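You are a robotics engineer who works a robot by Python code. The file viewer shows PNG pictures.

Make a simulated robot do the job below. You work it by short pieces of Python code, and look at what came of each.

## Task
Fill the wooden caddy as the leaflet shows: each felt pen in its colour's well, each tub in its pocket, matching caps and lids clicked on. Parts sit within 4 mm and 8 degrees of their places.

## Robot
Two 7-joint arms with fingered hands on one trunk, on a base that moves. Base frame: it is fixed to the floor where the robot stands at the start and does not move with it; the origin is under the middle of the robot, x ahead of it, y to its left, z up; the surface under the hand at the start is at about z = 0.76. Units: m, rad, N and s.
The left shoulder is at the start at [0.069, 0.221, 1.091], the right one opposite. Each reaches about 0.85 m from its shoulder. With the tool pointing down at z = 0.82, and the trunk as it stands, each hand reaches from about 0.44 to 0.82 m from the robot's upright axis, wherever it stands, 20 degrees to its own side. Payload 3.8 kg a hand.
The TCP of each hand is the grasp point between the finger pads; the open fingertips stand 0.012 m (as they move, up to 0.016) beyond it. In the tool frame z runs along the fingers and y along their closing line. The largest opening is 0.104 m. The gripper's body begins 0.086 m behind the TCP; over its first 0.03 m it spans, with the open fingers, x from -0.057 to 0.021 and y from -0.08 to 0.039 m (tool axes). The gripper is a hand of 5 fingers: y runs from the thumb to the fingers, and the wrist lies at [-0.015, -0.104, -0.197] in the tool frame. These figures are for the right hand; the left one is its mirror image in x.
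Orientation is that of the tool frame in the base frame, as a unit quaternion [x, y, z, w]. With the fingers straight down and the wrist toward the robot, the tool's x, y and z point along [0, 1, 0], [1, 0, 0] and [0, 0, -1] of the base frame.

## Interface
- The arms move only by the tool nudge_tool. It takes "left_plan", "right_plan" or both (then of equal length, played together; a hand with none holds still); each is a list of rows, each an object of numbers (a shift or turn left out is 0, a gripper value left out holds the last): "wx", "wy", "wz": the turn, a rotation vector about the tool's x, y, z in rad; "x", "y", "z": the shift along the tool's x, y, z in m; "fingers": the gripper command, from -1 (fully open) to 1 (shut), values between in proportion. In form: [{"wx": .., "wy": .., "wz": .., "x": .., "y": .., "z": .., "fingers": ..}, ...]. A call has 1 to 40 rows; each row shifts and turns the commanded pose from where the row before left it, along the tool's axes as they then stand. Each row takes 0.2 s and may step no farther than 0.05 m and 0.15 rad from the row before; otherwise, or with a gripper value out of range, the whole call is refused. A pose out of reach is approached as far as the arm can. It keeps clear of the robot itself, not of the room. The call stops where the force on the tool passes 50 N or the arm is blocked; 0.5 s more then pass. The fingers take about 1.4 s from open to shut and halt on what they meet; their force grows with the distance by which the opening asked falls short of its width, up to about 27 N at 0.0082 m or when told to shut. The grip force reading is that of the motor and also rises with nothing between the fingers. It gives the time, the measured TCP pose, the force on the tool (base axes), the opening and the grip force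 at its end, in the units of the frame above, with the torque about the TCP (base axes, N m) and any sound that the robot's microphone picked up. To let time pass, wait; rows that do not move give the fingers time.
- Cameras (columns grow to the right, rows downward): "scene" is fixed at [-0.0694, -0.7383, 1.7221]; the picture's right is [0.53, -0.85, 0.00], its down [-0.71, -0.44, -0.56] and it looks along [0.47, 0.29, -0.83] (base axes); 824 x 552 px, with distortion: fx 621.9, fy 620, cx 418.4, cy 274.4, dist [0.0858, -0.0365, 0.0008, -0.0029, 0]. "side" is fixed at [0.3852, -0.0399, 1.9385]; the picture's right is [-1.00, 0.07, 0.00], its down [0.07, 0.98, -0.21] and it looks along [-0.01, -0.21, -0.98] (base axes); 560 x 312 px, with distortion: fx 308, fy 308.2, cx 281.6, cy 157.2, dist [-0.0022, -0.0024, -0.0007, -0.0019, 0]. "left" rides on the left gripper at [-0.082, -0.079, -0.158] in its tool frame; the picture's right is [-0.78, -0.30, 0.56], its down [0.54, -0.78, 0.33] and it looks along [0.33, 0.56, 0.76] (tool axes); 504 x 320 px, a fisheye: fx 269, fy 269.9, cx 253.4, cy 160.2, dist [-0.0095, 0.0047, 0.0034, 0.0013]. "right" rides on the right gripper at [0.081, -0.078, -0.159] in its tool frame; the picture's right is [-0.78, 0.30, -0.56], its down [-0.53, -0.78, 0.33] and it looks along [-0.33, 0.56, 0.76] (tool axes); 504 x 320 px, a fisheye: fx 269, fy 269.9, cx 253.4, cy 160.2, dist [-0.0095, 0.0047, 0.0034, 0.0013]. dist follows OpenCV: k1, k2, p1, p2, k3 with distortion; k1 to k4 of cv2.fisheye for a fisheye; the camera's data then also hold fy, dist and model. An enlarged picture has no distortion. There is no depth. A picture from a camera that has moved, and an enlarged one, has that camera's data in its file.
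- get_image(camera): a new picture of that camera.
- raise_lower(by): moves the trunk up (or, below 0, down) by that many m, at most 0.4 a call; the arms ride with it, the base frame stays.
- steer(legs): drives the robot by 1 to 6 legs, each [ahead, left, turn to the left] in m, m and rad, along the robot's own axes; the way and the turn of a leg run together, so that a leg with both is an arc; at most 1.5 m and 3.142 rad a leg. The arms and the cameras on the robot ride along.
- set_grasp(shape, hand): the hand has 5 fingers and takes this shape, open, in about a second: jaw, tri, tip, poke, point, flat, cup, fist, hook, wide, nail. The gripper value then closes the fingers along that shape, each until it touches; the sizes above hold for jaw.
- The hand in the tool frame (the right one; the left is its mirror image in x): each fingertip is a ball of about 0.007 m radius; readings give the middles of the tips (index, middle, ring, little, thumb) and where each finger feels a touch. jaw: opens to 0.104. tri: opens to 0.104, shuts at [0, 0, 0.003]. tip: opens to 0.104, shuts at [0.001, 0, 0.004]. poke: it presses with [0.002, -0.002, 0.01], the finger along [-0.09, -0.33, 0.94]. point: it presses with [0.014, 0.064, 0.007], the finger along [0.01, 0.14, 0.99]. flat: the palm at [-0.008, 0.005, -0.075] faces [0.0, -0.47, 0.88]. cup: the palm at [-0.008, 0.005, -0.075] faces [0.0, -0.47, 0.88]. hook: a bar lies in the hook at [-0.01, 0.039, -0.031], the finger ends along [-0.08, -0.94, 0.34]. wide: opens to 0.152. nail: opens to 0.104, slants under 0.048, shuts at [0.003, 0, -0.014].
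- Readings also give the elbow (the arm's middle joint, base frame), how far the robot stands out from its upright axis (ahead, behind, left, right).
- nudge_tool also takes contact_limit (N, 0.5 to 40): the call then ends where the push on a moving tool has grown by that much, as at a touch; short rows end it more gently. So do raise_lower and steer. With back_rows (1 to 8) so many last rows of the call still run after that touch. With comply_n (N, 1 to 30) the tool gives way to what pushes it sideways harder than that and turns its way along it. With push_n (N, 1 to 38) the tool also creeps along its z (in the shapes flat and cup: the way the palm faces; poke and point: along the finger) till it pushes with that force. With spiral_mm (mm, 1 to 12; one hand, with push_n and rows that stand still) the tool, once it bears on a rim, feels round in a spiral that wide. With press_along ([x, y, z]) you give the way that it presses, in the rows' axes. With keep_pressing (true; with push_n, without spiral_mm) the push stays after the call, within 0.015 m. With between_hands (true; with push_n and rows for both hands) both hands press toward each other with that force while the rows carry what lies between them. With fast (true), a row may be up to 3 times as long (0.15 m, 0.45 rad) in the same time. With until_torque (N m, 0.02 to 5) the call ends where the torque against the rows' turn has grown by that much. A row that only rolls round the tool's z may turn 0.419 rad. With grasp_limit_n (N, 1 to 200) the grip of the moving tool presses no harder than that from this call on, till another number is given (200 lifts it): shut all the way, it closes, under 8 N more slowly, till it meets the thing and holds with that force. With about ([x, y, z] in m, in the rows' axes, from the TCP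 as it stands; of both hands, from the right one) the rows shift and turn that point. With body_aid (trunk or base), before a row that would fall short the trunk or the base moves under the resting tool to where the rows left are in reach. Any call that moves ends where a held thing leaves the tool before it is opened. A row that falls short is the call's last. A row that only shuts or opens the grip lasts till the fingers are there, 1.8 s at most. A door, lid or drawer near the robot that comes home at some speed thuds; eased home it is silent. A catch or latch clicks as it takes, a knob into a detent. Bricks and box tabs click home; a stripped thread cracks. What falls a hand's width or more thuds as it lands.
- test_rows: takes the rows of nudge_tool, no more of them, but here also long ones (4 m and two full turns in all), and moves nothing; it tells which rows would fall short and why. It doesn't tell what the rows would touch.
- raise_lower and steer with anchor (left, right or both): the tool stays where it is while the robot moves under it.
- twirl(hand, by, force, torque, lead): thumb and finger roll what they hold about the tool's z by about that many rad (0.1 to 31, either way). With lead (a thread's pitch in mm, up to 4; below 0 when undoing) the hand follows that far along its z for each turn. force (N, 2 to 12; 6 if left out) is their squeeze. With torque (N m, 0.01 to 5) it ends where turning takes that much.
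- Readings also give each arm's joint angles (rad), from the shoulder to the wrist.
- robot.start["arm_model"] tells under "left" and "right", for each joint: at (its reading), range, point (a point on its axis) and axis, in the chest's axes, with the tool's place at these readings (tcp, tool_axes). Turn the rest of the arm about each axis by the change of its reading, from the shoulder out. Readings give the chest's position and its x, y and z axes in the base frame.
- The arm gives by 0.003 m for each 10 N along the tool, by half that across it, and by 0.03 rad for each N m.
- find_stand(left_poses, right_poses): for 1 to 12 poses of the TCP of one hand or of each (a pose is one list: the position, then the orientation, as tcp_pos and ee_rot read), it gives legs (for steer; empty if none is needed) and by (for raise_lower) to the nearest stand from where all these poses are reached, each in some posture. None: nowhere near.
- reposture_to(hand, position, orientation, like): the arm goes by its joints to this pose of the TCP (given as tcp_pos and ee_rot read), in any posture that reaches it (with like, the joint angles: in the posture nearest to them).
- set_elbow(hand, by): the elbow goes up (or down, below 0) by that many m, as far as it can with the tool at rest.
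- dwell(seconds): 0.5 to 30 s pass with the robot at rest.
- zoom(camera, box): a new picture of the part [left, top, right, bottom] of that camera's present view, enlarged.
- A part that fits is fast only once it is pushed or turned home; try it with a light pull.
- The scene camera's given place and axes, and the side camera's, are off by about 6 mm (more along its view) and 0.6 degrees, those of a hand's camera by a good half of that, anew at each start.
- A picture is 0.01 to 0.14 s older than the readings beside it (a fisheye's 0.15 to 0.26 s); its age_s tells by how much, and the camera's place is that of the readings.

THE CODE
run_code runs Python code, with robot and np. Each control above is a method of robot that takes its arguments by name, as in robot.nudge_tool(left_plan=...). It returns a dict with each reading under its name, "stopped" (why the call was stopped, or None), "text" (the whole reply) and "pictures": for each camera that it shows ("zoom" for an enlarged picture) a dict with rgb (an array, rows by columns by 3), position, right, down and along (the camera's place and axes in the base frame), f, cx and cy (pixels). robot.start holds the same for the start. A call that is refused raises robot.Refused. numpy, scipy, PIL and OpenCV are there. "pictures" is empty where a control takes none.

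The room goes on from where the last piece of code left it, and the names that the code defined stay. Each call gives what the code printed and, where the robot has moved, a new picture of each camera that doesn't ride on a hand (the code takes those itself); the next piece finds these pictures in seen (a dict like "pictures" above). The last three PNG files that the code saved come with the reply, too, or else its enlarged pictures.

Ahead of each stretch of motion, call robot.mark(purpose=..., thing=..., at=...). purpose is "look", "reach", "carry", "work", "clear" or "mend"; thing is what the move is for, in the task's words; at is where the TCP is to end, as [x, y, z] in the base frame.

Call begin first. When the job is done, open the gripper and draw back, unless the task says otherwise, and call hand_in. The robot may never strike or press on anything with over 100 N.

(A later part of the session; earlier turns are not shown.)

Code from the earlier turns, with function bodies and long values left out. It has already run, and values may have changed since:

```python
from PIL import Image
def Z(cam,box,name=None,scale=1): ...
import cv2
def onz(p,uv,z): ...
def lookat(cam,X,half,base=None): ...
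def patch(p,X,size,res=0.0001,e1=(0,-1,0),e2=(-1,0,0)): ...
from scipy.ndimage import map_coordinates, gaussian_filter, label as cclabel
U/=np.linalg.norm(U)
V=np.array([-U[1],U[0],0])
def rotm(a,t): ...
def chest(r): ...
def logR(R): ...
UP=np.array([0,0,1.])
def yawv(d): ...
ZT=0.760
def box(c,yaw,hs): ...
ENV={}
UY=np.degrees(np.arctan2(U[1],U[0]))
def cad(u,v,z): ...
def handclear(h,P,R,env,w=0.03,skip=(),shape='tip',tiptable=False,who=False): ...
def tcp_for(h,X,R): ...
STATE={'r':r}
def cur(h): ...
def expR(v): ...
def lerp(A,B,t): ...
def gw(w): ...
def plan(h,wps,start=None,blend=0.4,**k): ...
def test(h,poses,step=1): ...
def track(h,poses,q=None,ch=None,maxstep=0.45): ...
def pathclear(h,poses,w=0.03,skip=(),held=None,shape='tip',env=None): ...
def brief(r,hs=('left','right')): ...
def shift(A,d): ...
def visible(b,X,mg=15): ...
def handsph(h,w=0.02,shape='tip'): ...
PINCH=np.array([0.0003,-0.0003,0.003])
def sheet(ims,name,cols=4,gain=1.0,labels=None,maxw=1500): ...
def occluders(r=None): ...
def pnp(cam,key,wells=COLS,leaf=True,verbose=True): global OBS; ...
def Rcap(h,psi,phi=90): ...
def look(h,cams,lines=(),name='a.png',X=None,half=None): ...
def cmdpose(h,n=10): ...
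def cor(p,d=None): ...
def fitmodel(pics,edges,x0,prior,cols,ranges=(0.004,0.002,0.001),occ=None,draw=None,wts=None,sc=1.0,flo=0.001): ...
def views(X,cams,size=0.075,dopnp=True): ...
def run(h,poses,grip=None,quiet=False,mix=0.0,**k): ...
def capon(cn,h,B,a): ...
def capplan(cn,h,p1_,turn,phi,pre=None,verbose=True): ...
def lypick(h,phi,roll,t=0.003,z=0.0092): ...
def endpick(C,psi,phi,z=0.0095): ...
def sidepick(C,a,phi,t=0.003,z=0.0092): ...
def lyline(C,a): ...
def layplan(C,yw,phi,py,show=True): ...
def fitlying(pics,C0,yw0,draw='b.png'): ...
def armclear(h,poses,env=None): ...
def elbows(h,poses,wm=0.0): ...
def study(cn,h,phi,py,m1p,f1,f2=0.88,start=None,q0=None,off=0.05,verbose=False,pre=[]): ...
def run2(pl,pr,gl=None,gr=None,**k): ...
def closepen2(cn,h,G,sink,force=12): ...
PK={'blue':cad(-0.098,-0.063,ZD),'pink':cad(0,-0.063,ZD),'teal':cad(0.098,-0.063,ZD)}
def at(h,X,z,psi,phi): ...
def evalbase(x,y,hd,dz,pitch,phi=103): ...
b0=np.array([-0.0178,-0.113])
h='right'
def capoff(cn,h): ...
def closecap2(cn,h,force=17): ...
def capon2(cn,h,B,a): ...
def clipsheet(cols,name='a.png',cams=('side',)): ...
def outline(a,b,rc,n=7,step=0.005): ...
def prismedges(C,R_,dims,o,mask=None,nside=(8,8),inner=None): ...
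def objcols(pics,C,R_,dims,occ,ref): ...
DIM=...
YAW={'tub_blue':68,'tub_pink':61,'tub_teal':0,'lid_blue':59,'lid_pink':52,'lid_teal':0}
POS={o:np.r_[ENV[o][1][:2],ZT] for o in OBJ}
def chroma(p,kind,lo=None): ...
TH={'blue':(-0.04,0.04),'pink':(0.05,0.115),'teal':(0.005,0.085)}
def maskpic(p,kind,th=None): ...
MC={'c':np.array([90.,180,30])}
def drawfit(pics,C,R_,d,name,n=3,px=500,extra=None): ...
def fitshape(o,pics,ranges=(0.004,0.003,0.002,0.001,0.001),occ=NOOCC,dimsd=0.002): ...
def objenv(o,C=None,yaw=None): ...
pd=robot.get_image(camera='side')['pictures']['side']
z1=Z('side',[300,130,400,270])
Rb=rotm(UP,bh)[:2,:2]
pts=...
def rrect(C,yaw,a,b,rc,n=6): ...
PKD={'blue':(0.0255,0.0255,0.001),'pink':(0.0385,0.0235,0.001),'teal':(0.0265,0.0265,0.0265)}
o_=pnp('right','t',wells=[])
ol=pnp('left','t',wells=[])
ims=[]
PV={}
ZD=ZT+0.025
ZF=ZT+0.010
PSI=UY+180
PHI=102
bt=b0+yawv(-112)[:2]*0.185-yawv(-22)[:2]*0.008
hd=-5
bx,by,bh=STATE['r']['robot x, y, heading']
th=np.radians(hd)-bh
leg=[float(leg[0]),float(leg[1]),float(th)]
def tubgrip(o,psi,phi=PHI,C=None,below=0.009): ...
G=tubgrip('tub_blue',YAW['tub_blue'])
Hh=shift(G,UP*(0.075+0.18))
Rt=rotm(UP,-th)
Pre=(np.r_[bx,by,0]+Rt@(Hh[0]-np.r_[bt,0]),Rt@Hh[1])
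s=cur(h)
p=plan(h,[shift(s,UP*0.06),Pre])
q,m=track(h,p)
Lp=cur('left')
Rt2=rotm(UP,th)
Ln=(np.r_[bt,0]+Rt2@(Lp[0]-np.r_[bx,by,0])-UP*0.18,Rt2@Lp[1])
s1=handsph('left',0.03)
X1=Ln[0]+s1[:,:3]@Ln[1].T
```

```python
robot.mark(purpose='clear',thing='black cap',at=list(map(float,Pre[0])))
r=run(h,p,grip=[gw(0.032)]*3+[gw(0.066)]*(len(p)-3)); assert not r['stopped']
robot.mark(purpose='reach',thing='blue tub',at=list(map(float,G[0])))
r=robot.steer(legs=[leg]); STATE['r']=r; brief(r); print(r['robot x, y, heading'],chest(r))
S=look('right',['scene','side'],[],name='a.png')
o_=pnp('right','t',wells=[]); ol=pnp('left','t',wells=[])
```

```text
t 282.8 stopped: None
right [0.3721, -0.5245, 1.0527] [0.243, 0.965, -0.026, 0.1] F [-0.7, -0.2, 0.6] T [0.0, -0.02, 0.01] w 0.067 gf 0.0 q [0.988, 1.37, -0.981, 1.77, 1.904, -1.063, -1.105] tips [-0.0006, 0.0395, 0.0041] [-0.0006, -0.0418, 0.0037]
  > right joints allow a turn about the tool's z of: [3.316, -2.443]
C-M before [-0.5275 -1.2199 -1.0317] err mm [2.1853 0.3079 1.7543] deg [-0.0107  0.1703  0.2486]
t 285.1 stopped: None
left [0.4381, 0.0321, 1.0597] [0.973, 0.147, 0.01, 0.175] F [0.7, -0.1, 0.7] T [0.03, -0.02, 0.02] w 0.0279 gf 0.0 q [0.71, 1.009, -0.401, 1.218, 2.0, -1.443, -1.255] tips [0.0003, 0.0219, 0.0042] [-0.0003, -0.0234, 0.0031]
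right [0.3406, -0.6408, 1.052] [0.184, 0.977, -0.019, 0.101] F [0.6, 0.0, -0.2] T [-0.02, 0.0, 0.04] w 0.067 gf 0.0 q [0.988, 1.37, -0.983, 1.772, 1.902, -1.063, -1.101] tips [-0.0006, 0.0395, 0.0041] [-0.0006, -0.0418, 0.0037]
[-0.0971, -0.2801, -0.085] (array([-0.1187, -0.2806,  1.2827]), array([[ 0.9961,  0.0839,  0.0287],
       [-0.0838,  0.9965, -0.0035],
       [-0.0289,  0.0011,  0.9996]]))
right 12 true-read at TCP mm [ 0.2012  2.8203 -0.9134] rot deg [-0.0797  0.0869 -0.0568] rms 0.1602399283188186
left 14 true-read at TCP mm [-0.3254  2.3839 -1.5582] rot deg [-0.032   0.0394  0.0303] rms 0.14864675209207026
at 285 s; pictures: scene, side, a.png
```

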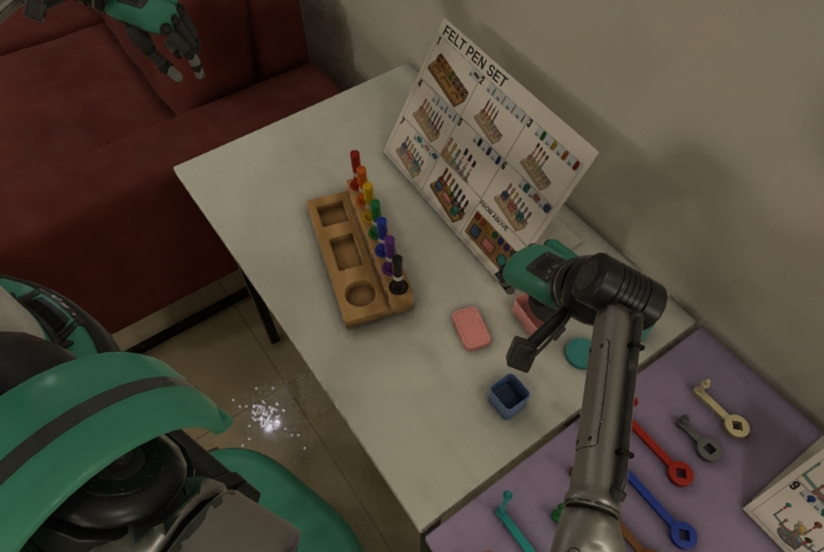

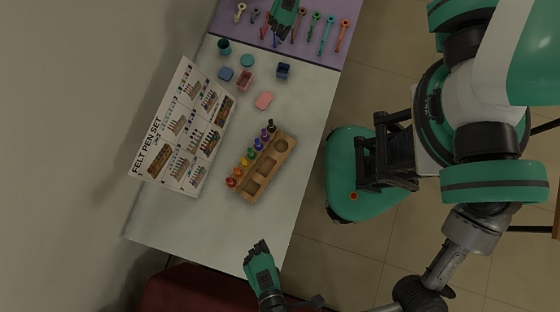

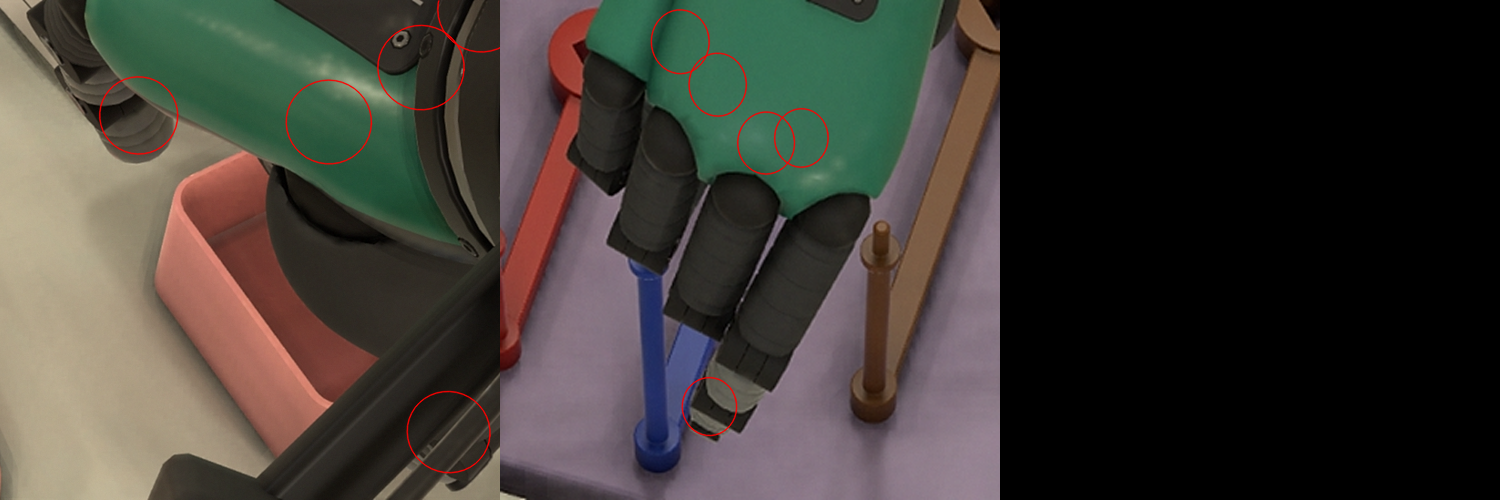

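```python
print(r['right_elbow'],r['left_elbow'])
q=cor(dict(seen['scene'],cam='scene')); e0=onz(q,[428,535],ZT); e1b=onz(q,[697,328],ZT); dv=(e1b-e0)/np.linalg.norm(e1b-e0); nv=np.array([dv[1],-dv[0],0]); print(e0,e1b,nv)
ENV['other']=box((e0+e1b)/2+nv*0.31+UP*0.0,np.degrees(np.arctan2(dv[1],dv[0])),[0.35,0.30,0.085])
r=robot.raise_lower(by=-0.18); STATE['r']=r; brief(r); print(chest(r),r['right_elbow'],r['left_elbow'])
print((cur(h)[0]-G[0])*1000,np.degrees(logR(cur(h)[1]@G[1].T)))
def objline(o,C=None,yaw=None,R_=None):
    C=POS[o] if C is None else C; d=DIM[o]; l=rrect(np.zeros(3),0,d[0],d[1],d[2],9); R_=rotm(UP,np.radians(YAW[o] if yaw is None else yaw)) if R_ is None else R_
    return [C+l@R_.T,C+(l+UP*d[3])@R_.T]
S=look('right',['scene','side','right'],objline('tub_blue'),X=POS['tub_blue']+UP*0.04,half={'scene':46,'side':26,'right':70})
o_=pnp('right','t',wells=[]); ol=pnp('left','t',wells=[])
```

```text
[-0.0416, -0.7872, 1.2473] [0.083, 0.167, 1.1719]
[ 0.0978 -0.643   0.7604] [ 0.6386 -0.8601  0.7604] [-0.3725 -0.928   0.    ]
t 287.8 stopped: None
left [0.4394, 0.0323, 0.8822] [0.973, 0.148, 0.011, 0.176] F [0.4, -0.7, 0.7] T [0.0, 0.03, 0.0] w 0.0279 gf 0.0 q [0.557, 0.895, 0.105, 1.475, 1.803, -1.602, -1.114] tips [0.0003, 0.0219, 0.0042] [-0.0003, -0.0234, 0.0031]
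right [0.3403, -0.6389, 0.8747] [0.184, 0.978, -0.02, 0.101] F [-0.3, -0.4, 0.1] T [0.0, -0.02, 0.04] w 0.067 gf 0.0 q [0.641, 1.567, -0.487, 1.97, 1.99, -0.993, -1.094] tips [-0.0006, 0.0395, 0.0041] [-0.0006, -0.0418, 0.0037]
(array([-0.0677, -0.2835,  1.0986]), array([[ 0.975 ,  0.0839,  0.2058],
       [-0.0821,  0.9965, -0.0174],
       [-0.2065,  0.0001,  0.9784]])) [-0.0387, -0.8036, 1.0872] [0.0983, 0.1545, 0.93]
[ 1.0541  5.6141 78.7543] [-0.0355  0.2146  0.4014]
right 19 true-read at TCP mm [ 0.9822  1.8053 -2.2301] rot deg [-0.0824  0.1573 -0.0517] rms 0.17184705910173217
left 14 true-read at TCP mm [ 1.7152  0.1675 -0.85  ] rot deg [-0.0843 -0.0102  0.0568] rms 0.1921886395652813
at 288 s; pictures: scene, side, a.png
```

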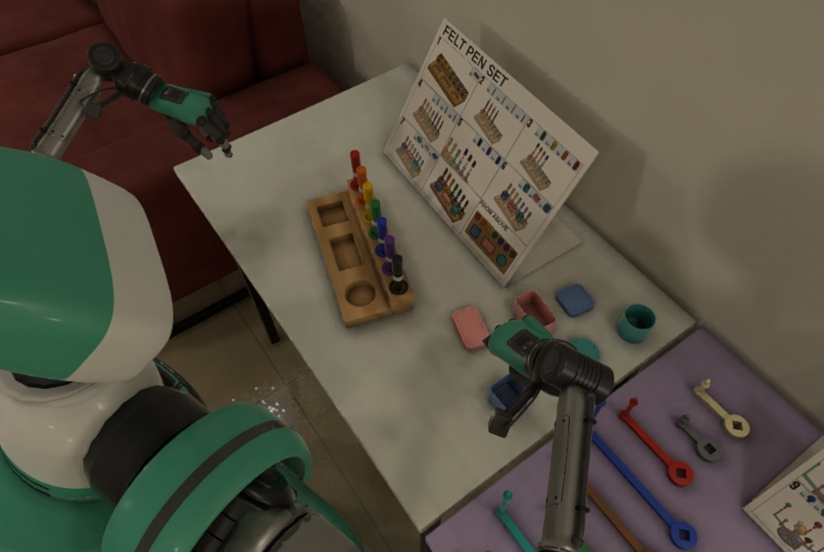

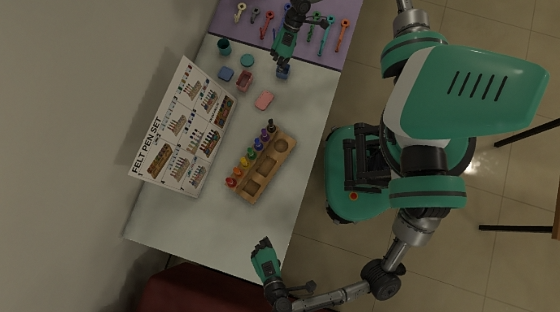

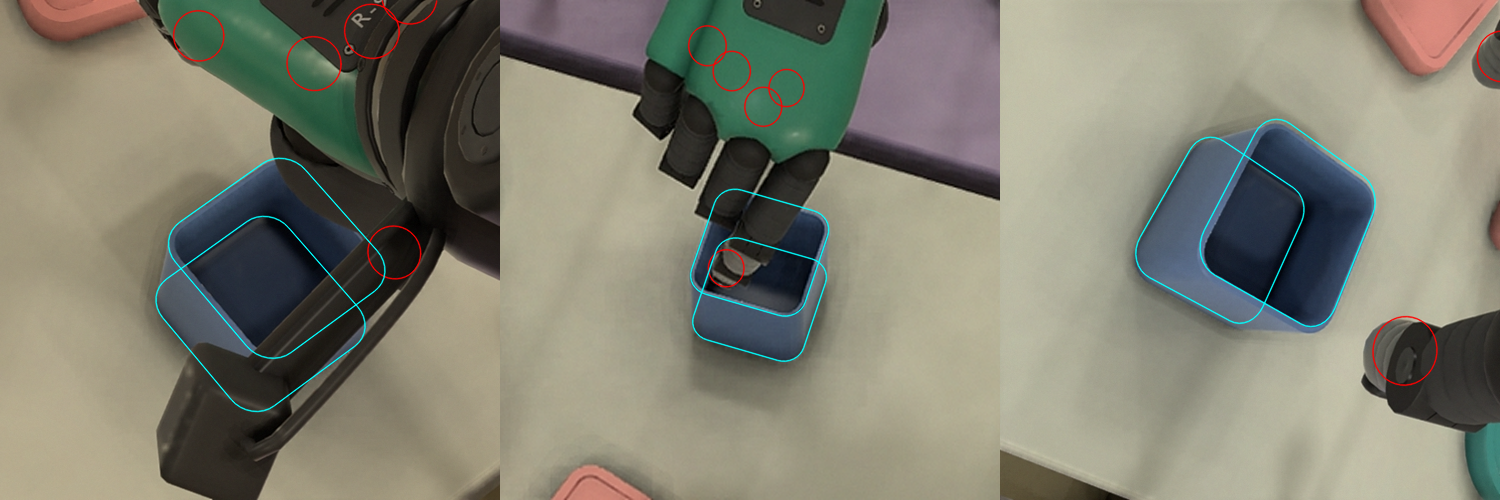

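```python
def heldobj(o,HC,HR):
    d=DIM[o]; H=d[3]; rr=min(0.009,H/2); l=rrect(np.zeros(3),0,d[0]-rr,d[1]-rr,max(d[2]-rr,1e-4),4)[:-1]
    l=np.r_[l,(l+np.roll(l,1,0))/2]; X=np.r_[l+UP*rr,l+UP*(H-rr)]; return np.c_[HC+X@HR.T,np.full(len(X),rr)]
def objpose(C,yaw,HC,HR):
    R_=rotm(UP,np.radians(yaw))@HR.T; return C-R_@HC,R_
def carryplan(o,G,HC,HR,T,yaw2,zh,zc=None,lift=0.07,via=None,verbose=True,w=None,q0=None):
    "G: grasp pose; T: target bottom centre; zh: hover height of the bottom"
    E=objpose(np.r_[T[:2],zh],yaw2,HC,HR); zc=zc or 0.85; dz=E[0][2]-zh; wps=[shift(G,UP*lift)]
    for X,f in (via or []): wps.append((np.r_[X[:2],zc+dz],lerp(G,E,f)[1]))
    wps+=[(np.r_[E[0][:2],max(zc-0.01,zh+0.03)+dz]-V*0.006,E[1]),E]
    p=plan('right',wps,start=G,blend=0.4); w=w or 2*DIM[o][0]
    if verbose:
        allp=p+[shift(E,UP*(T[2]-zh))]; q,m=track('right',allp,q=q0); print(len(p),'margin',np.round(m,2) if q is not None else ('none',m))
        print('hand',min(pathclear('right',allp[2:],w,skip=(o,))),'end open',pathclear('right',allp[-1:],w+0.012,skip=(o,))); print(pathclear('right',p[1:],w,skip=(o,),held=heldobj(o,HC,HR)))
    return E,p
o='tub_blue'; G=tubgrip(o,YAW[o]); HC=G[1].T@(POS[o]-G[0]); HR=G[1].T@rotm(UP,np.radians(YAW[o]))
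p1=plan(h,[shift(G,UP*0.04),G]); print(test(h,p1),pathclear(h,p1,0.066,skip=(o,)))
E,p2=carryplan(o,G,HC,HR,PK['blue'],PSI,ZD+0.007,zc=0.84,via=[(cad(0.15,-0.082,0),0.8)]); print(test(h,p1+p2)); print(np.round(elbows(h,p1+p2,0.1)[::2],2))
```

```text
every row is in reach [(56, 'other'), (44, 'other'), (42, 'other'), (42, 'other')]
18 margin [0.59 0.57 0.49 0.4  0.32 0.25 0.2  0.18 0.2  0.26 0.36 0.48 0.52 0.56 0.47 0.36 0.35 0.35 0.35]
hand (9, 'deck') end open [(9, 'deck')]
[(38, 'held:table'), (66, 'held:table'), (72, 'held:table'), (68, 'held:lid_pink'), (75, 'held:table'), (58, 'pen_black'), (39, 'pen_black'), (23, 'pen_black'), (23, 'pen_black'), (29, 'pen_purple'), (31, 'pen_blue'), (29, 'pen_green'), (28, 'pen_yellow'), (27, 'pen_orange'), (23, 'pen_orange'), (14, 'pen_red'), (7, 'held:deck')]
every row is in reach
[[-0.04 -0.8   1.08 -0.06  0.55]
 [-0.05 -0.8   1.04 -0.07  0.59]
 [-0.05 -0.8   1.04 -0.07  0.59]
 [-0.04 -0.8   1.06 -0.07  0.49]
 [-0.02 -0.79  1.01 -0.05  0.32]
 [ 0.03 -0.75  0.95 -0.02  0.2 ]
 [ 0.08 -0.71  0.92  0.02  0.2 ]
 [ 0.14 -0.65  0.92  0.05  0.36]
 [ 0.18 -0.59  0.93  0.07  0.56]
 [ 0.21 -0.53  0.95  0.07  0.5 ]
 [ 0.21 -0.5   0.96  0.06  0.38]]
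at 288 s; pictures: scene, side
```

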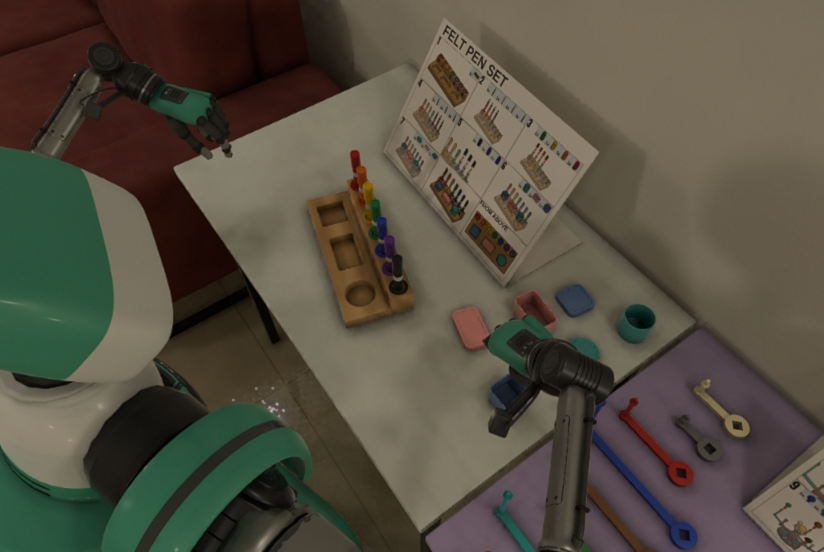

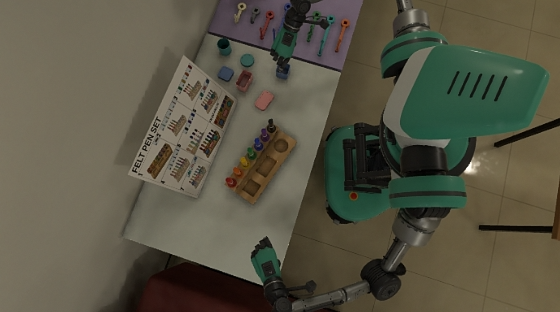

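```python
r=run(h,p1,grip=gw(0.066))
def objoff(o):
    P,R_=cur(h); C=cmdpose(h,8); X=POS[o]+UP*(P+R_@PINCH-POS[o])[2]; t=np.array(STATE['r'][h+'_fingertips'])
    print('axis in tool (measured)',R_.T@(X-P)*1000,'(commanded)',R_.T@(X-C)*1000,'tips',t[[0,4]].tolist(),'heights',((P+t[[0,4]]@R_.T)[:,2]-ZT)*1000)
objoff(o)
S=look('right',['scene','side','right'],objline(o),X=POS[o]+UP*0.03,half={'scene':46,'side':26,'right':75})
```

```text
t 289.4 stopped: None
right [0.3394, -0.645, 0.7961] [0.189, 0.976, -0.017, 0.104] F [0.5, 0.5, 0.6] T [0.03, 0.01, 0.0] w 0.067 gf 0.1 q [0.536, 1.513, -0.578, 1.916, 1.944, -0.843, -1.203] tips [-0.0006, 0.0395, 0.0041] [-0.0006, -0.0418, 0.0037]
  > right joints allow a turn about the tool's z of: [0.524, -2.618]
C-M before [-0.5685 -0.526  -3.1823] err mm [ 0.1541 -0.4859  0.1543] deg [ 0.2903 -0.2203 -0.159 ]
axis in tool (measured) [0.6215 0.076  2.9335] (commanded) [ 0.2624 -0.6305  2.7262] tips [[-0.0006, 0.0395, 0.0041], [-0.0006, -0.0418, 0.0037]] heights [32.0102 31.9028]
at 289 s; pictures: scene, side, a.png
```

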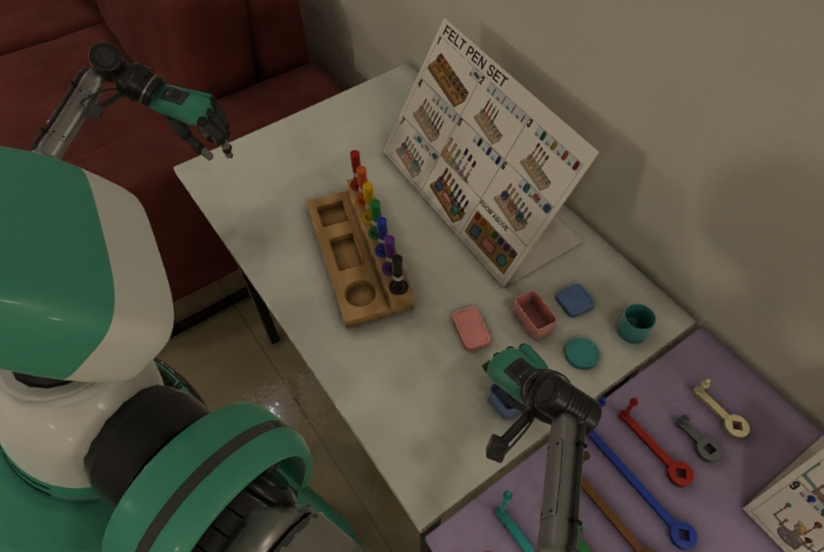

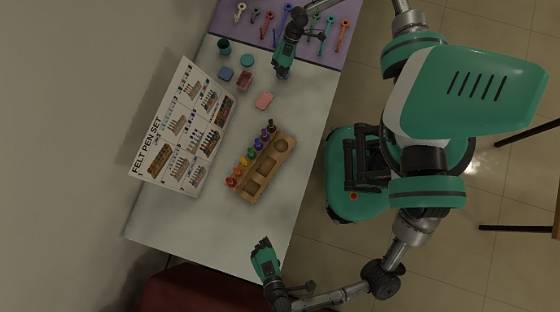

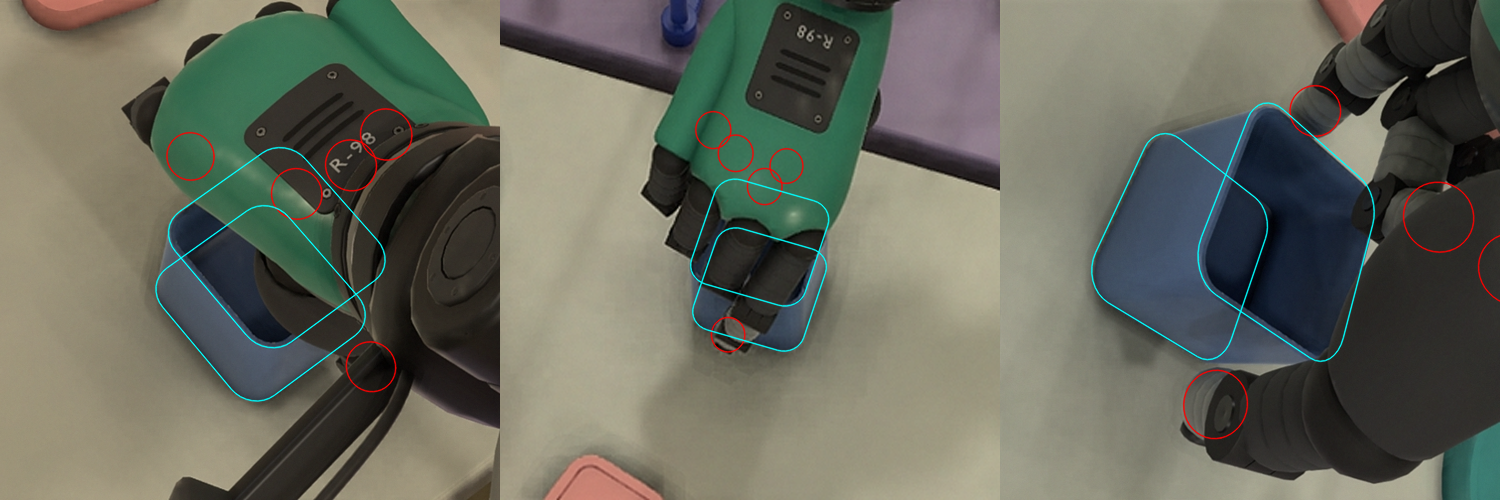

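```python
def chroma(p,kind,lo=None):
    im=gaussian_filter(p['rgb'].astype(float),(0.7,0.7,0))+3; s=im.sum(-1); r_,g_,b_=[im[...,k]/s for k in range(3)]
    return {'blue':b_-r_,'pink':r_-2*g_+b_,'teal':g_-r_}[kind]
TH['pink']=(0.01,0.085)
def fitobj(o,pics,C0,R0,prior=(0.002,0.002,0.002,0.025,0.025,0.025),ranges=(0.004,0.003,0.002,0.001),occ=None,draw='a.png',extra=None,keepf=None):
    kind=o.split('_')[1]; mp={c:maskpic(p,kind) for c,p in pics.items()}; d=np.array(DIM[o]); occ=occluders() if occ is None else occ; mid=UP*d[3]*0.7
    def un(x): R_=expR(x[3:6])@R0; return C0+R0@mid+x[:3]-R_@mid,R_
    masks={}
    def edges(x,oo):
        k=min(mp,key=lambda c:np.linalg.norm(mp[c]['position']-oo)); X,N,T,f=prismedges(*un(x),d,oo,masks.get(k))
        if k not in masks: masks[k]=f; masks[k+'k']=np.ones(len(X),bool) if keepf is None else keepf(X,oo)
        kk=masks[k+'k']; return X[kk],N[kk],[t for t,b in zip(T,kk) if b]
    pr=list(prior)
    if kind=='teal': pr[5]=1e-4
    x,info=fitmodel(mp,edges,np.zeros(6),pr,{c:MC for c in mp},ranges,occ,None); C,R_=un(x)
    print(o,info,'shift mm',np.round((C-C0)*1000,1),'rot deg',np.round(np.degrees(x[3:6]),1),'tilt',round(np.degrees(np.arccos(R_[2,2])),1),'yaw',round(np.degrees(np.arctan2(R_[1,0],R_[0,0])),1))
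    if draw: drawfit(pics,C,R_,d,draw,n=2 if len(pics)==4 else 3,extra=extra)
    return C,R_
def closeobj(o,force=12,rows=None):
    r=robot.nudge_tool(right_plan=(rows or [])+[dict(fingers=1.0),dict(z=0.0)],grasp_limit_n=force); STATE['r']=r; brief(r,(h,))
    t=np.array(r[h+'_fingertips']); P,R_=cur(h); print('tip separation',t[0][1]-t[4][1],'heights',((P+t[[0,4]]@R_.T)[:,2]-ZT)*1000)
    HC=R_.T@(POS[o]-P); HC[1]=(t[0][1]+t[4][1])/2; return HC,R_.T@rotm(UP,np.radians(YAW[o]))
def measureobj(o,HC,HR,cams=('scene','side','left','right'),**k):
    P,R_=cur(h); C0,R0=P+R_@HC,R_@HR; S=views(C0+UP*DIM[o][3]/2,cams,0.06,dopnp=k.pop('dopnp',True)); C,R1=fitobj(o,S,C0,R0,**k); return R_.T@(C-P),R_.T@R1,C,R1
HC,HR=closeobj(o)
HC2,HR2,C,R1=measureobj(o,HC,HR,cams=('scene','side','right'))
```

```text
t 291.3 stopped: None
right [0.3393, -0.645, 0.7959] [0.189, 0.976, -0.018, 0.104] F [0.8, -0.4, -0.3] T [-0.03, 0.01, 0.01] w 0.0439 gf 11.9 q [0.534, 1.513, -0.578, 1.916, 1.943, -0.843, -1.203] tips [0.0, 0.0286, 0.0038] [0.0002, -0.032, 0.0024]
  > left_mean force: [-0.1, -0.08, 0.12]
  > right_mean force: [0.02, -0.08, -0.04]
  > right_touch: [[-0.0001, 0.0233, 0.0037], -, -, -, [-0.0005, -0.027, 0.0035]]
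  > right joints allow a turn about the tool's z of: [0.524, -2.618]
tip separation 0.0606 heights [31.8553 32.9289]
right 22 true-read at TCP mm [-0.8066  0.6991 -0.6775] rot deg [-0.0358  0.0926 -0.0671] rms 0.17570860828729723
tub_blue n {'scene': 27, 'side': 33, 'right': 38} inl 0.90 float {'right': [-0.6, 0.1, 0.1]} shift mm [-0.2 -0.5 -0.6] rot deg [-0.4 -0.1  0.2] tilt 0.4 yaw 68.5
at 291 s; pictures: scene, side, a.png
```

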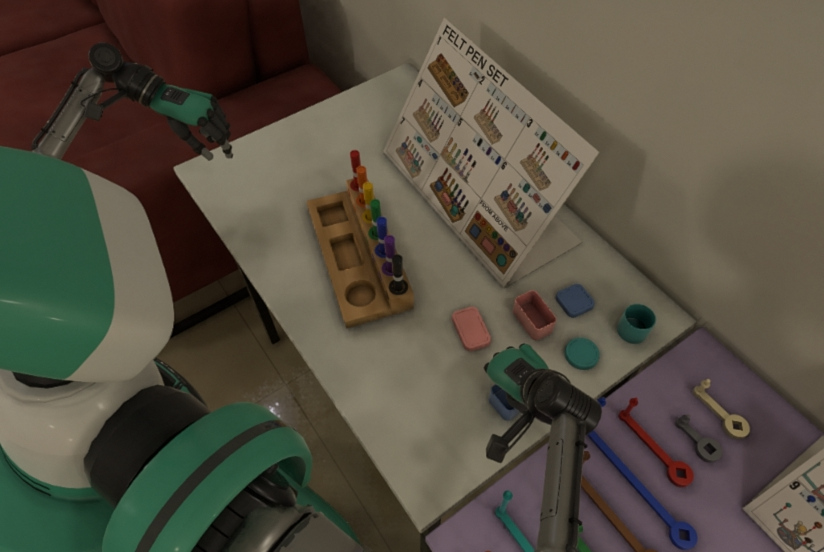

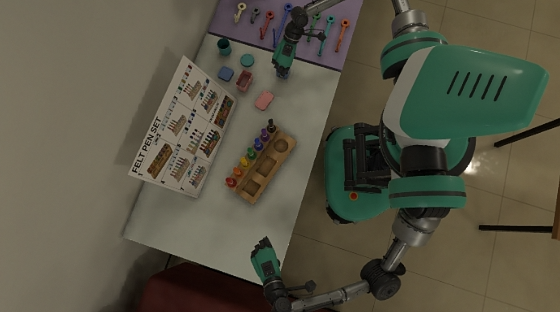

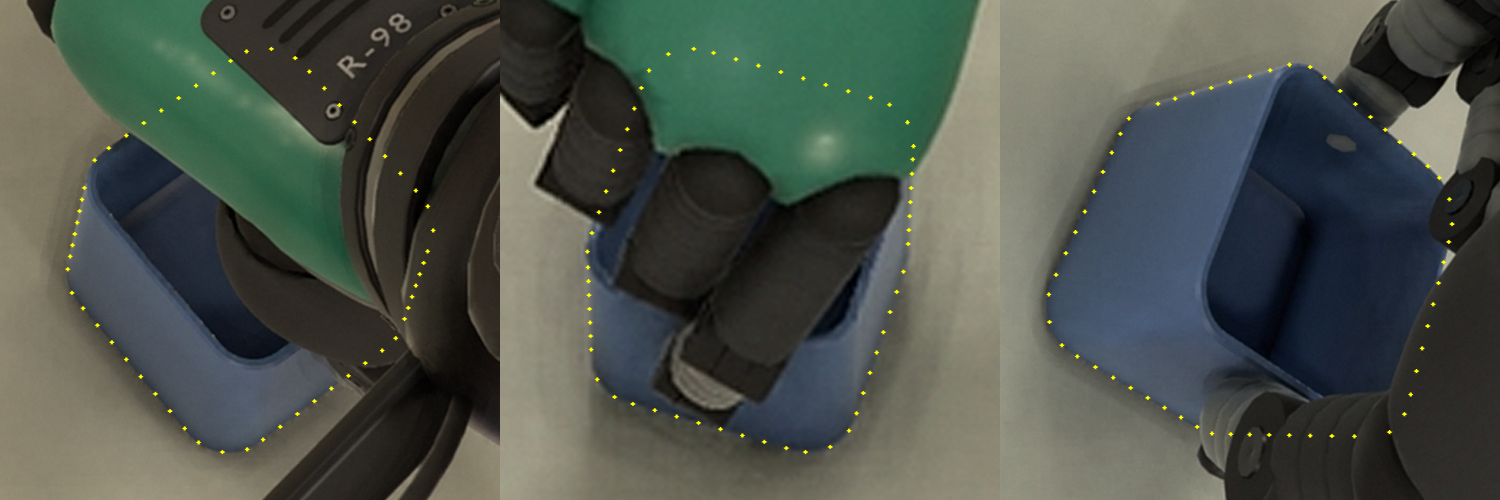

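```python
E,p2=carryplan(o,cur(h),HC,HR,PK['blue'],PSI,ZD+0.007,zc=0.84,via=[(cad(0.15,-0.084,0),0.8)]); t=test(h,p2); print(t); assert t.startswith('every')
robot.mark(purpose='carry',thing='blue tub',at=list(map(float,E[0]-UP*0.022)))
r=run(h,p2); assert not r['stopped']
mouth=lambda k:[rrect(np.r_[PK[k][:2],ZD],UY,PKD[k][0]+0.0025,PKD[k][1]+0.0025,PKD[k][2]+0.0025,9)]
HC2,HR2,C,R1=measureobj(o,HC,HR,extra=mouth('blue'))
def rel(C,T): d=C-T; return np.round(np.array([d@U,d@V,d[2]])*1000,1)
print('bottom rel. pocket (U,V,z)',rel(C,PK['blue']))
```

```text
18 margin [0.58 0.56 0.49 0.39 0.31 0.24 0.19 0.18 0.2  0.25 0.35 0.47 0.51 0.56 0.46 0.36 0.34 0.35 0.35]
hand (9, 'deck') end open [(9, 'deck')]
[(39, 'held:table'), (66, 'held:table'), (72, 'held:table'), (68, 'held:lid_pink'), (75, 'held:table'), (59, 'pen_black'), (40, 'pen_black'), (24, 'pen_black'), (24, 'pen_black'), (31, 'pen_purple'), (32, 'pen_blue'), (30, 'pen_green'), (28, 'pen_yellow'), (27, 'pen_orange'), (23, 'pen_orange'), (13, 'pen_red'), (7, 'held:deck')]
every row is in reach
t 295.3 stopped: None
right [0.4929, -0.1769, 0.8257] [0.328, 0.939, -0.035, 0.099] F [-0.4, -0.2, 0.1] T [0.0, -0.03, 0.02] w 0.0439 gf 11.5 q [1.244, -0.017, -1.066, 1.295, 0.651, -1.211, 0.031] tips [-0.0005, 0.0272, 0.0039] [0.0002, -0.032, 0.0024]
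  > right_touch: [[0.0, 0.0233, 0.0044], -, -, -, [0.0, -0.0266, 0.0033]]
  > right joints allow a turn about the tool's z of: [1.396, -1.047]
C-M before [ 0.3391  0.7262 -0.2632] err mm [-2.354  -0.2912 -2.207 ] deg [-0.1808  0.2292  0.4733]
left 12 true-read at TCP mm [ 0.2032 -0.1332 -2.2623] rot deg [-0.0833  0.0971 -0.0029] rms 0.1885911911335646
too few 0
tub_blue n {'scene': 10, 'side': 11, 'left': 48, 'right': 33} inl 1.00 float {'left': [0.3, -0.2, 0.3], 'right': [0.4, -0.7, -1.5]} shift mm [-0.1 -1.2  2.5] rot deg [-0.1  0.  -0.2] tilt 0.4 yaw 51.4
bottom rel. pocket (U,V,z) [ 2.9 -1.  22.3]
at 295 s; pictures: scene, side, a.png
```

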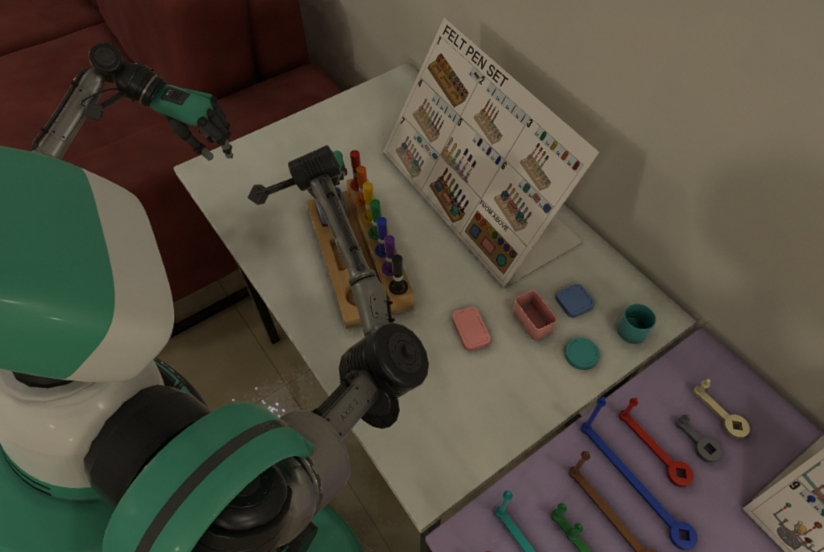

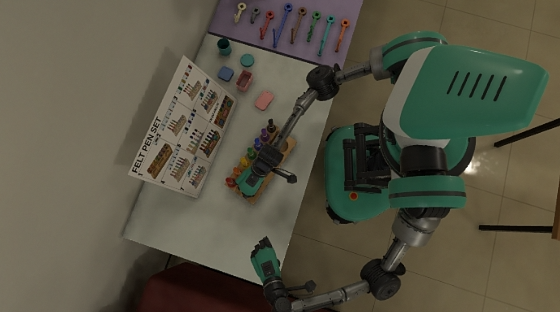

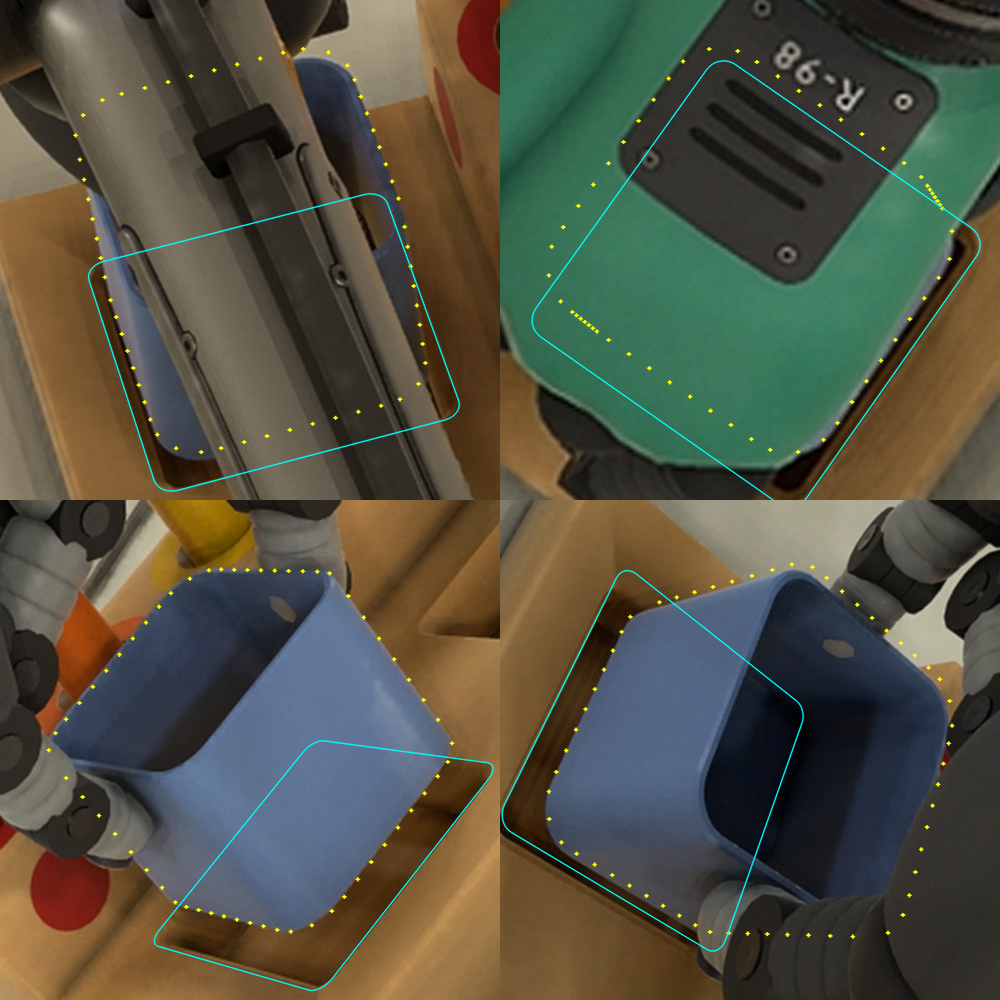

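```python
def lowerobj(o,HC,HR,T,yaw2,over=0.003,lim=3.0,mix=0.5,n=4,first=0.003):
    P,R_=cur(h); C=P+R_@HC; A=objpose(np.r_[T[:2],C[2]-first],yaw2,HC,HR); E=objpose(T-UP*over,yaw2,HC,HR)
    r=run(h,[A]+[lerp(A,E,t) for t in np.linspace(0,1,n+1)[1:]],contact_limit=lim,mix=mix); P,R_=cur(h); d=rel(P+R_@HC,T); print('bottom rel. target (U,V,z)',d); return d
d=lowerobj(o,HC,HR,PK['blue'],PSI)
HC2,HR2,C,R1=measureobj(o,HC,HR,extra=mouth('blue'),keepf=lambda X,oo:X[:,2]>ZD+0.002); print(rel(C,PK['blue']))
```

```text
t 297.1 stopped: stopped in row 5 (right hand): the force on the tool changed by as much as was asked; the commanded pose now lies on the row's line, as far along as the tool got
right [0.4958, -0.1776, 0.8059] [0.334, 0.936, -0.034, 0.102] F [0.1, 0.7, 0.5] T [-0.02, 0.0, 0.02] w 0.0439 gf 12.3 q [1.229, -0.01, -1.103, 1.278, 0.634, -1.159, 0.059] tips [-0.0005, 0.0272, 0.0039] [0.0002, -0.032, 0.0024]
  > right_touch: [[0.0001, 0.0237, 0.0042], -, -, -, [0.0001, -0.0268, 0.0035]]
  > right joints allow a turn about the tool's z of: [1.396, -1.047]
  > stopped in row 5 (right hand): the force on the tool changed by as much as was asked; the commanded pose now lies on the row's line, as far along as the tool got
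C-M before [1.52   0.1634 0.3203] err mm [ 0.546  -0.9912  2.993 ] deg [-0.1301 -0.1885 -0.2624]
bottom rel. target (U,V,z) [ 0.4  1.2 -0. ]
left 14 true-read at TCP mm [ 0.3066  0.2064 -2.6412] rot deg [-0.1228  0.1196  0.0042] rms 0.19666801997971764
too few 0
tub_blue n {'scene': 10, 'side': 0, 'left': 23, 'right': 16} inl 0.96 float {'left': [0.0, 0.0, -0.0], 'right': [0.7, -1.1, 0.4]} shift mm [-1.2  0.6  0.5] rot deg [0.9 0.6 0.1] tilt 0.9 yaw 51.0
[ 0.7 -0.1  0.5]
at 297 s; pictures: scene, side, a.png
```

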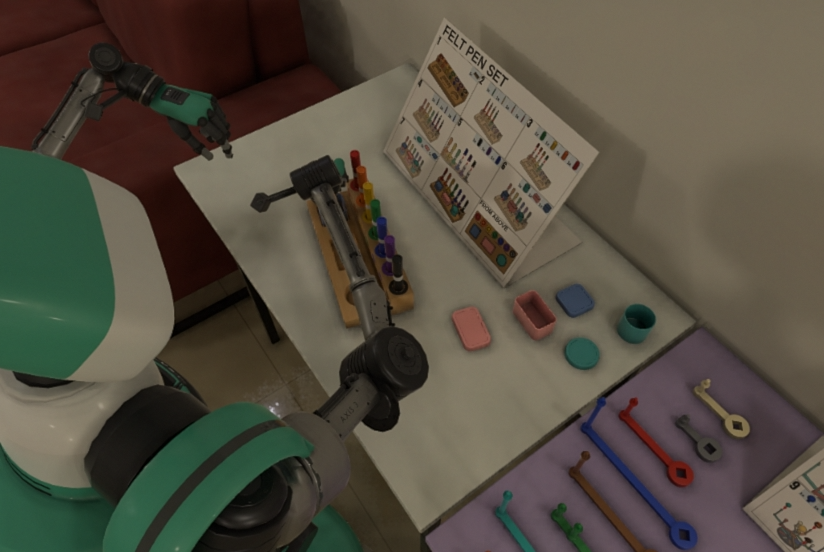

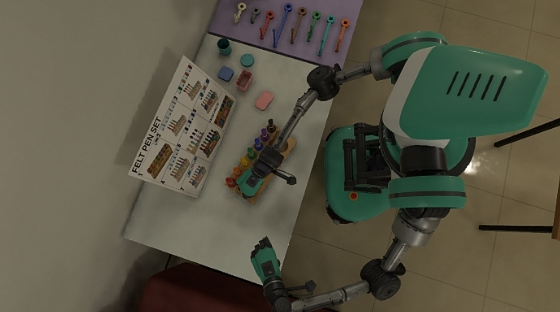

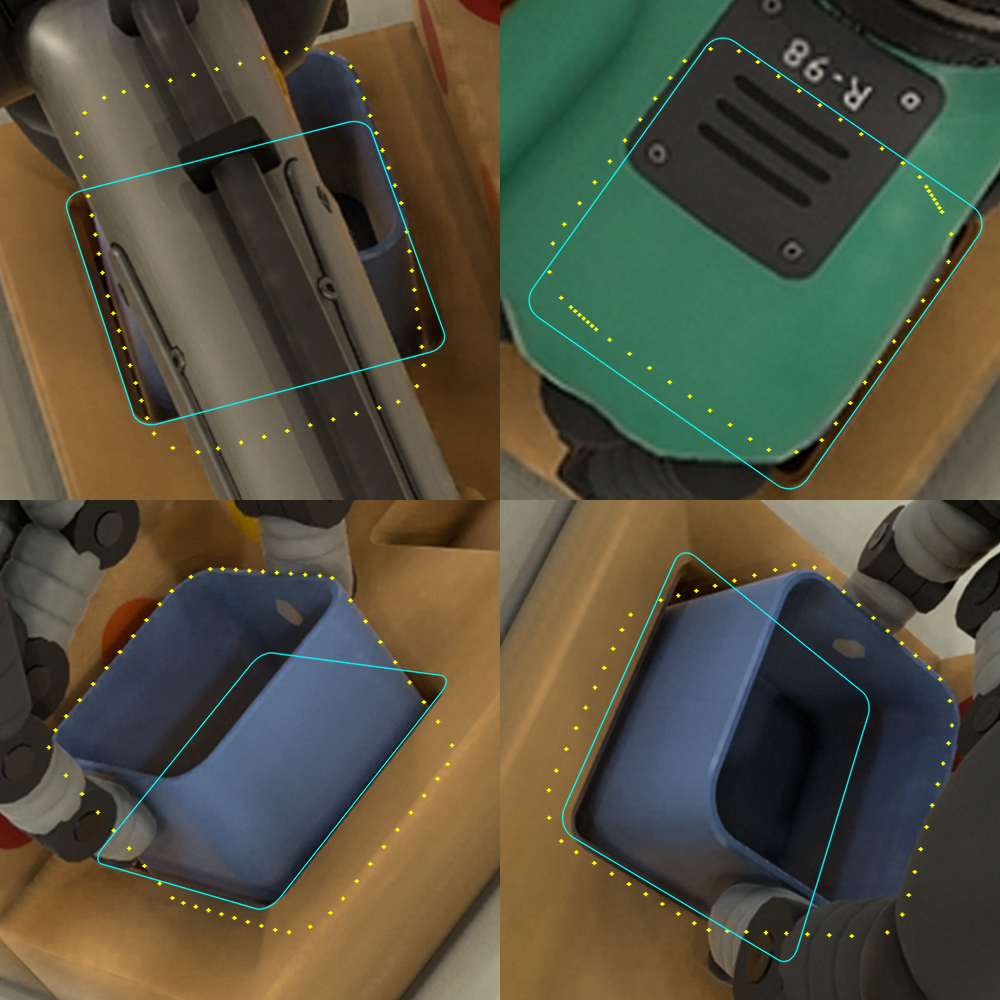

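```python
POS['tub_blue']=PK['blue'].copy(); YAW['tub_blue']=PSI; ENV['tub_blue']=objenv('tub_blue')
def backplan(G,ztop=0.95,hov=0.07,end=None,zmid=None):
    s=cur(h); up=(np.r_[s[0][:2],ztop-0.015]-V*0.012,s[1]); b=shift(G,UP*hov)
    f=np.clip(0.15/np.linalg.norm((b[0]-up[0])[:2]),0.2,0.6); m=lerp(up,b,f); m[0][2]=ztop+0.005
    return plan(h,[up,m,b,end or G],blend=0.4)
o='tub_pink'; G=tubgrip(o,YAW[o]); HC=G[1].T@(POS[o]-G[0]); HR=G[1].T@rotm(UP,np.radians(YAW[o]))
p1=backplan(G); print(len(p1),test(h,p1),pathclear(h,p1[:4],0.064,skip=(o,)),pathclear(h,p1[4:],0.09,skip=(o,))); q,m=track(h,p1); print(np.round(m,2))
E,p2=carryplan(o,G,HC,HR,PK['pink'],PSI,ZD+0.007,zc=0.84,via=[(cad(0.21,-0.075,0),0.8),(cad(0.10,-0.084,0),1.0)],q0=q[-1]); print(test(h,p1+p2)); print(np.round(elbows(h,p1+p2,0.1)[::3],2))
```

```text
18 every row is in reach [(5, 'tub_blue'), (14, 'pen_red'), (34, 'pen_red'), (49, 'pen_yellow')] [(41, 'pen_green'), (31, 'pen_orange'), (30, 'pen_blue'), (35, 'pen_yellow'), (45, 'pen_green'), (62, 'pen_blue'), (81, 'pen_blue'), (98, 'pen_purple'), (83, 'leaf'), (63, 'leaf'), (45, 'leaf'), (34, 'leaf'), (26, 'leaf'), (25, 'leaf')]
[0.38 0.37 0.35 0.37 0.45 0.55 0.55 0.57 0.59 0.62 0.65 0.68 0.7  0.72 0.73 0.77 0.81 0.83]
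17 margin [0.76 0.66 0.62 0.6  0.58 0.49 0.36 0.24 0.14 0.1  0.16 0.27 0.4  0.45 0.51 0.58 0.59 0.6 ]
hand (7, 'deck') end open [(7, 'deck')]
[(38, 'held:table'), (53, 'held:leaf'), (63, 'held:lid_pink'), (63, 'held:lid_pink'), (63, 'held:bar'), (40, 'pen_black'), (29, 'pen_black'), (35, 'pen_black'), (41, 'held:bar'), (36, 'pen_black'), (39, 'pen_purple'), (36, 'pen_purple'), (29, 'pen_blue'), (19, 'pen_green'), (14, 'pen_green'), (7, 'held:deck')]
every row is in reach
[[ 0.22 -0.5   0.96  0.06  0.4 ]
 [ 0.23 -0.5   1.    0.08  0.4 ]
 [ 0.22 -0.59  1.    0.1   0.6 ]
 [ 0.18 -0.67  0.99  0.09  0.68]
 [ 0.13 -0.72  0.99  0.07  0.76]
 [ 0.1  -0.74  0.98  0.05  0.82]
 [ 0.1  -0.73  0.97  0.04  0.86]
 [ 0.08 -0.76  1.    0.03  0.8 ]
 [ 0.05 -0.77  1.    0.01  0.36]
 [ 0.08 -0.75  0.98  0.03  0.1 ]
 [ 0.17 -0.66  0.95  0.07  0.4 ]
 [ 0.2  -0.6   0.95  0.08  0.73]]
at 297 s; pictures: scene, side
```

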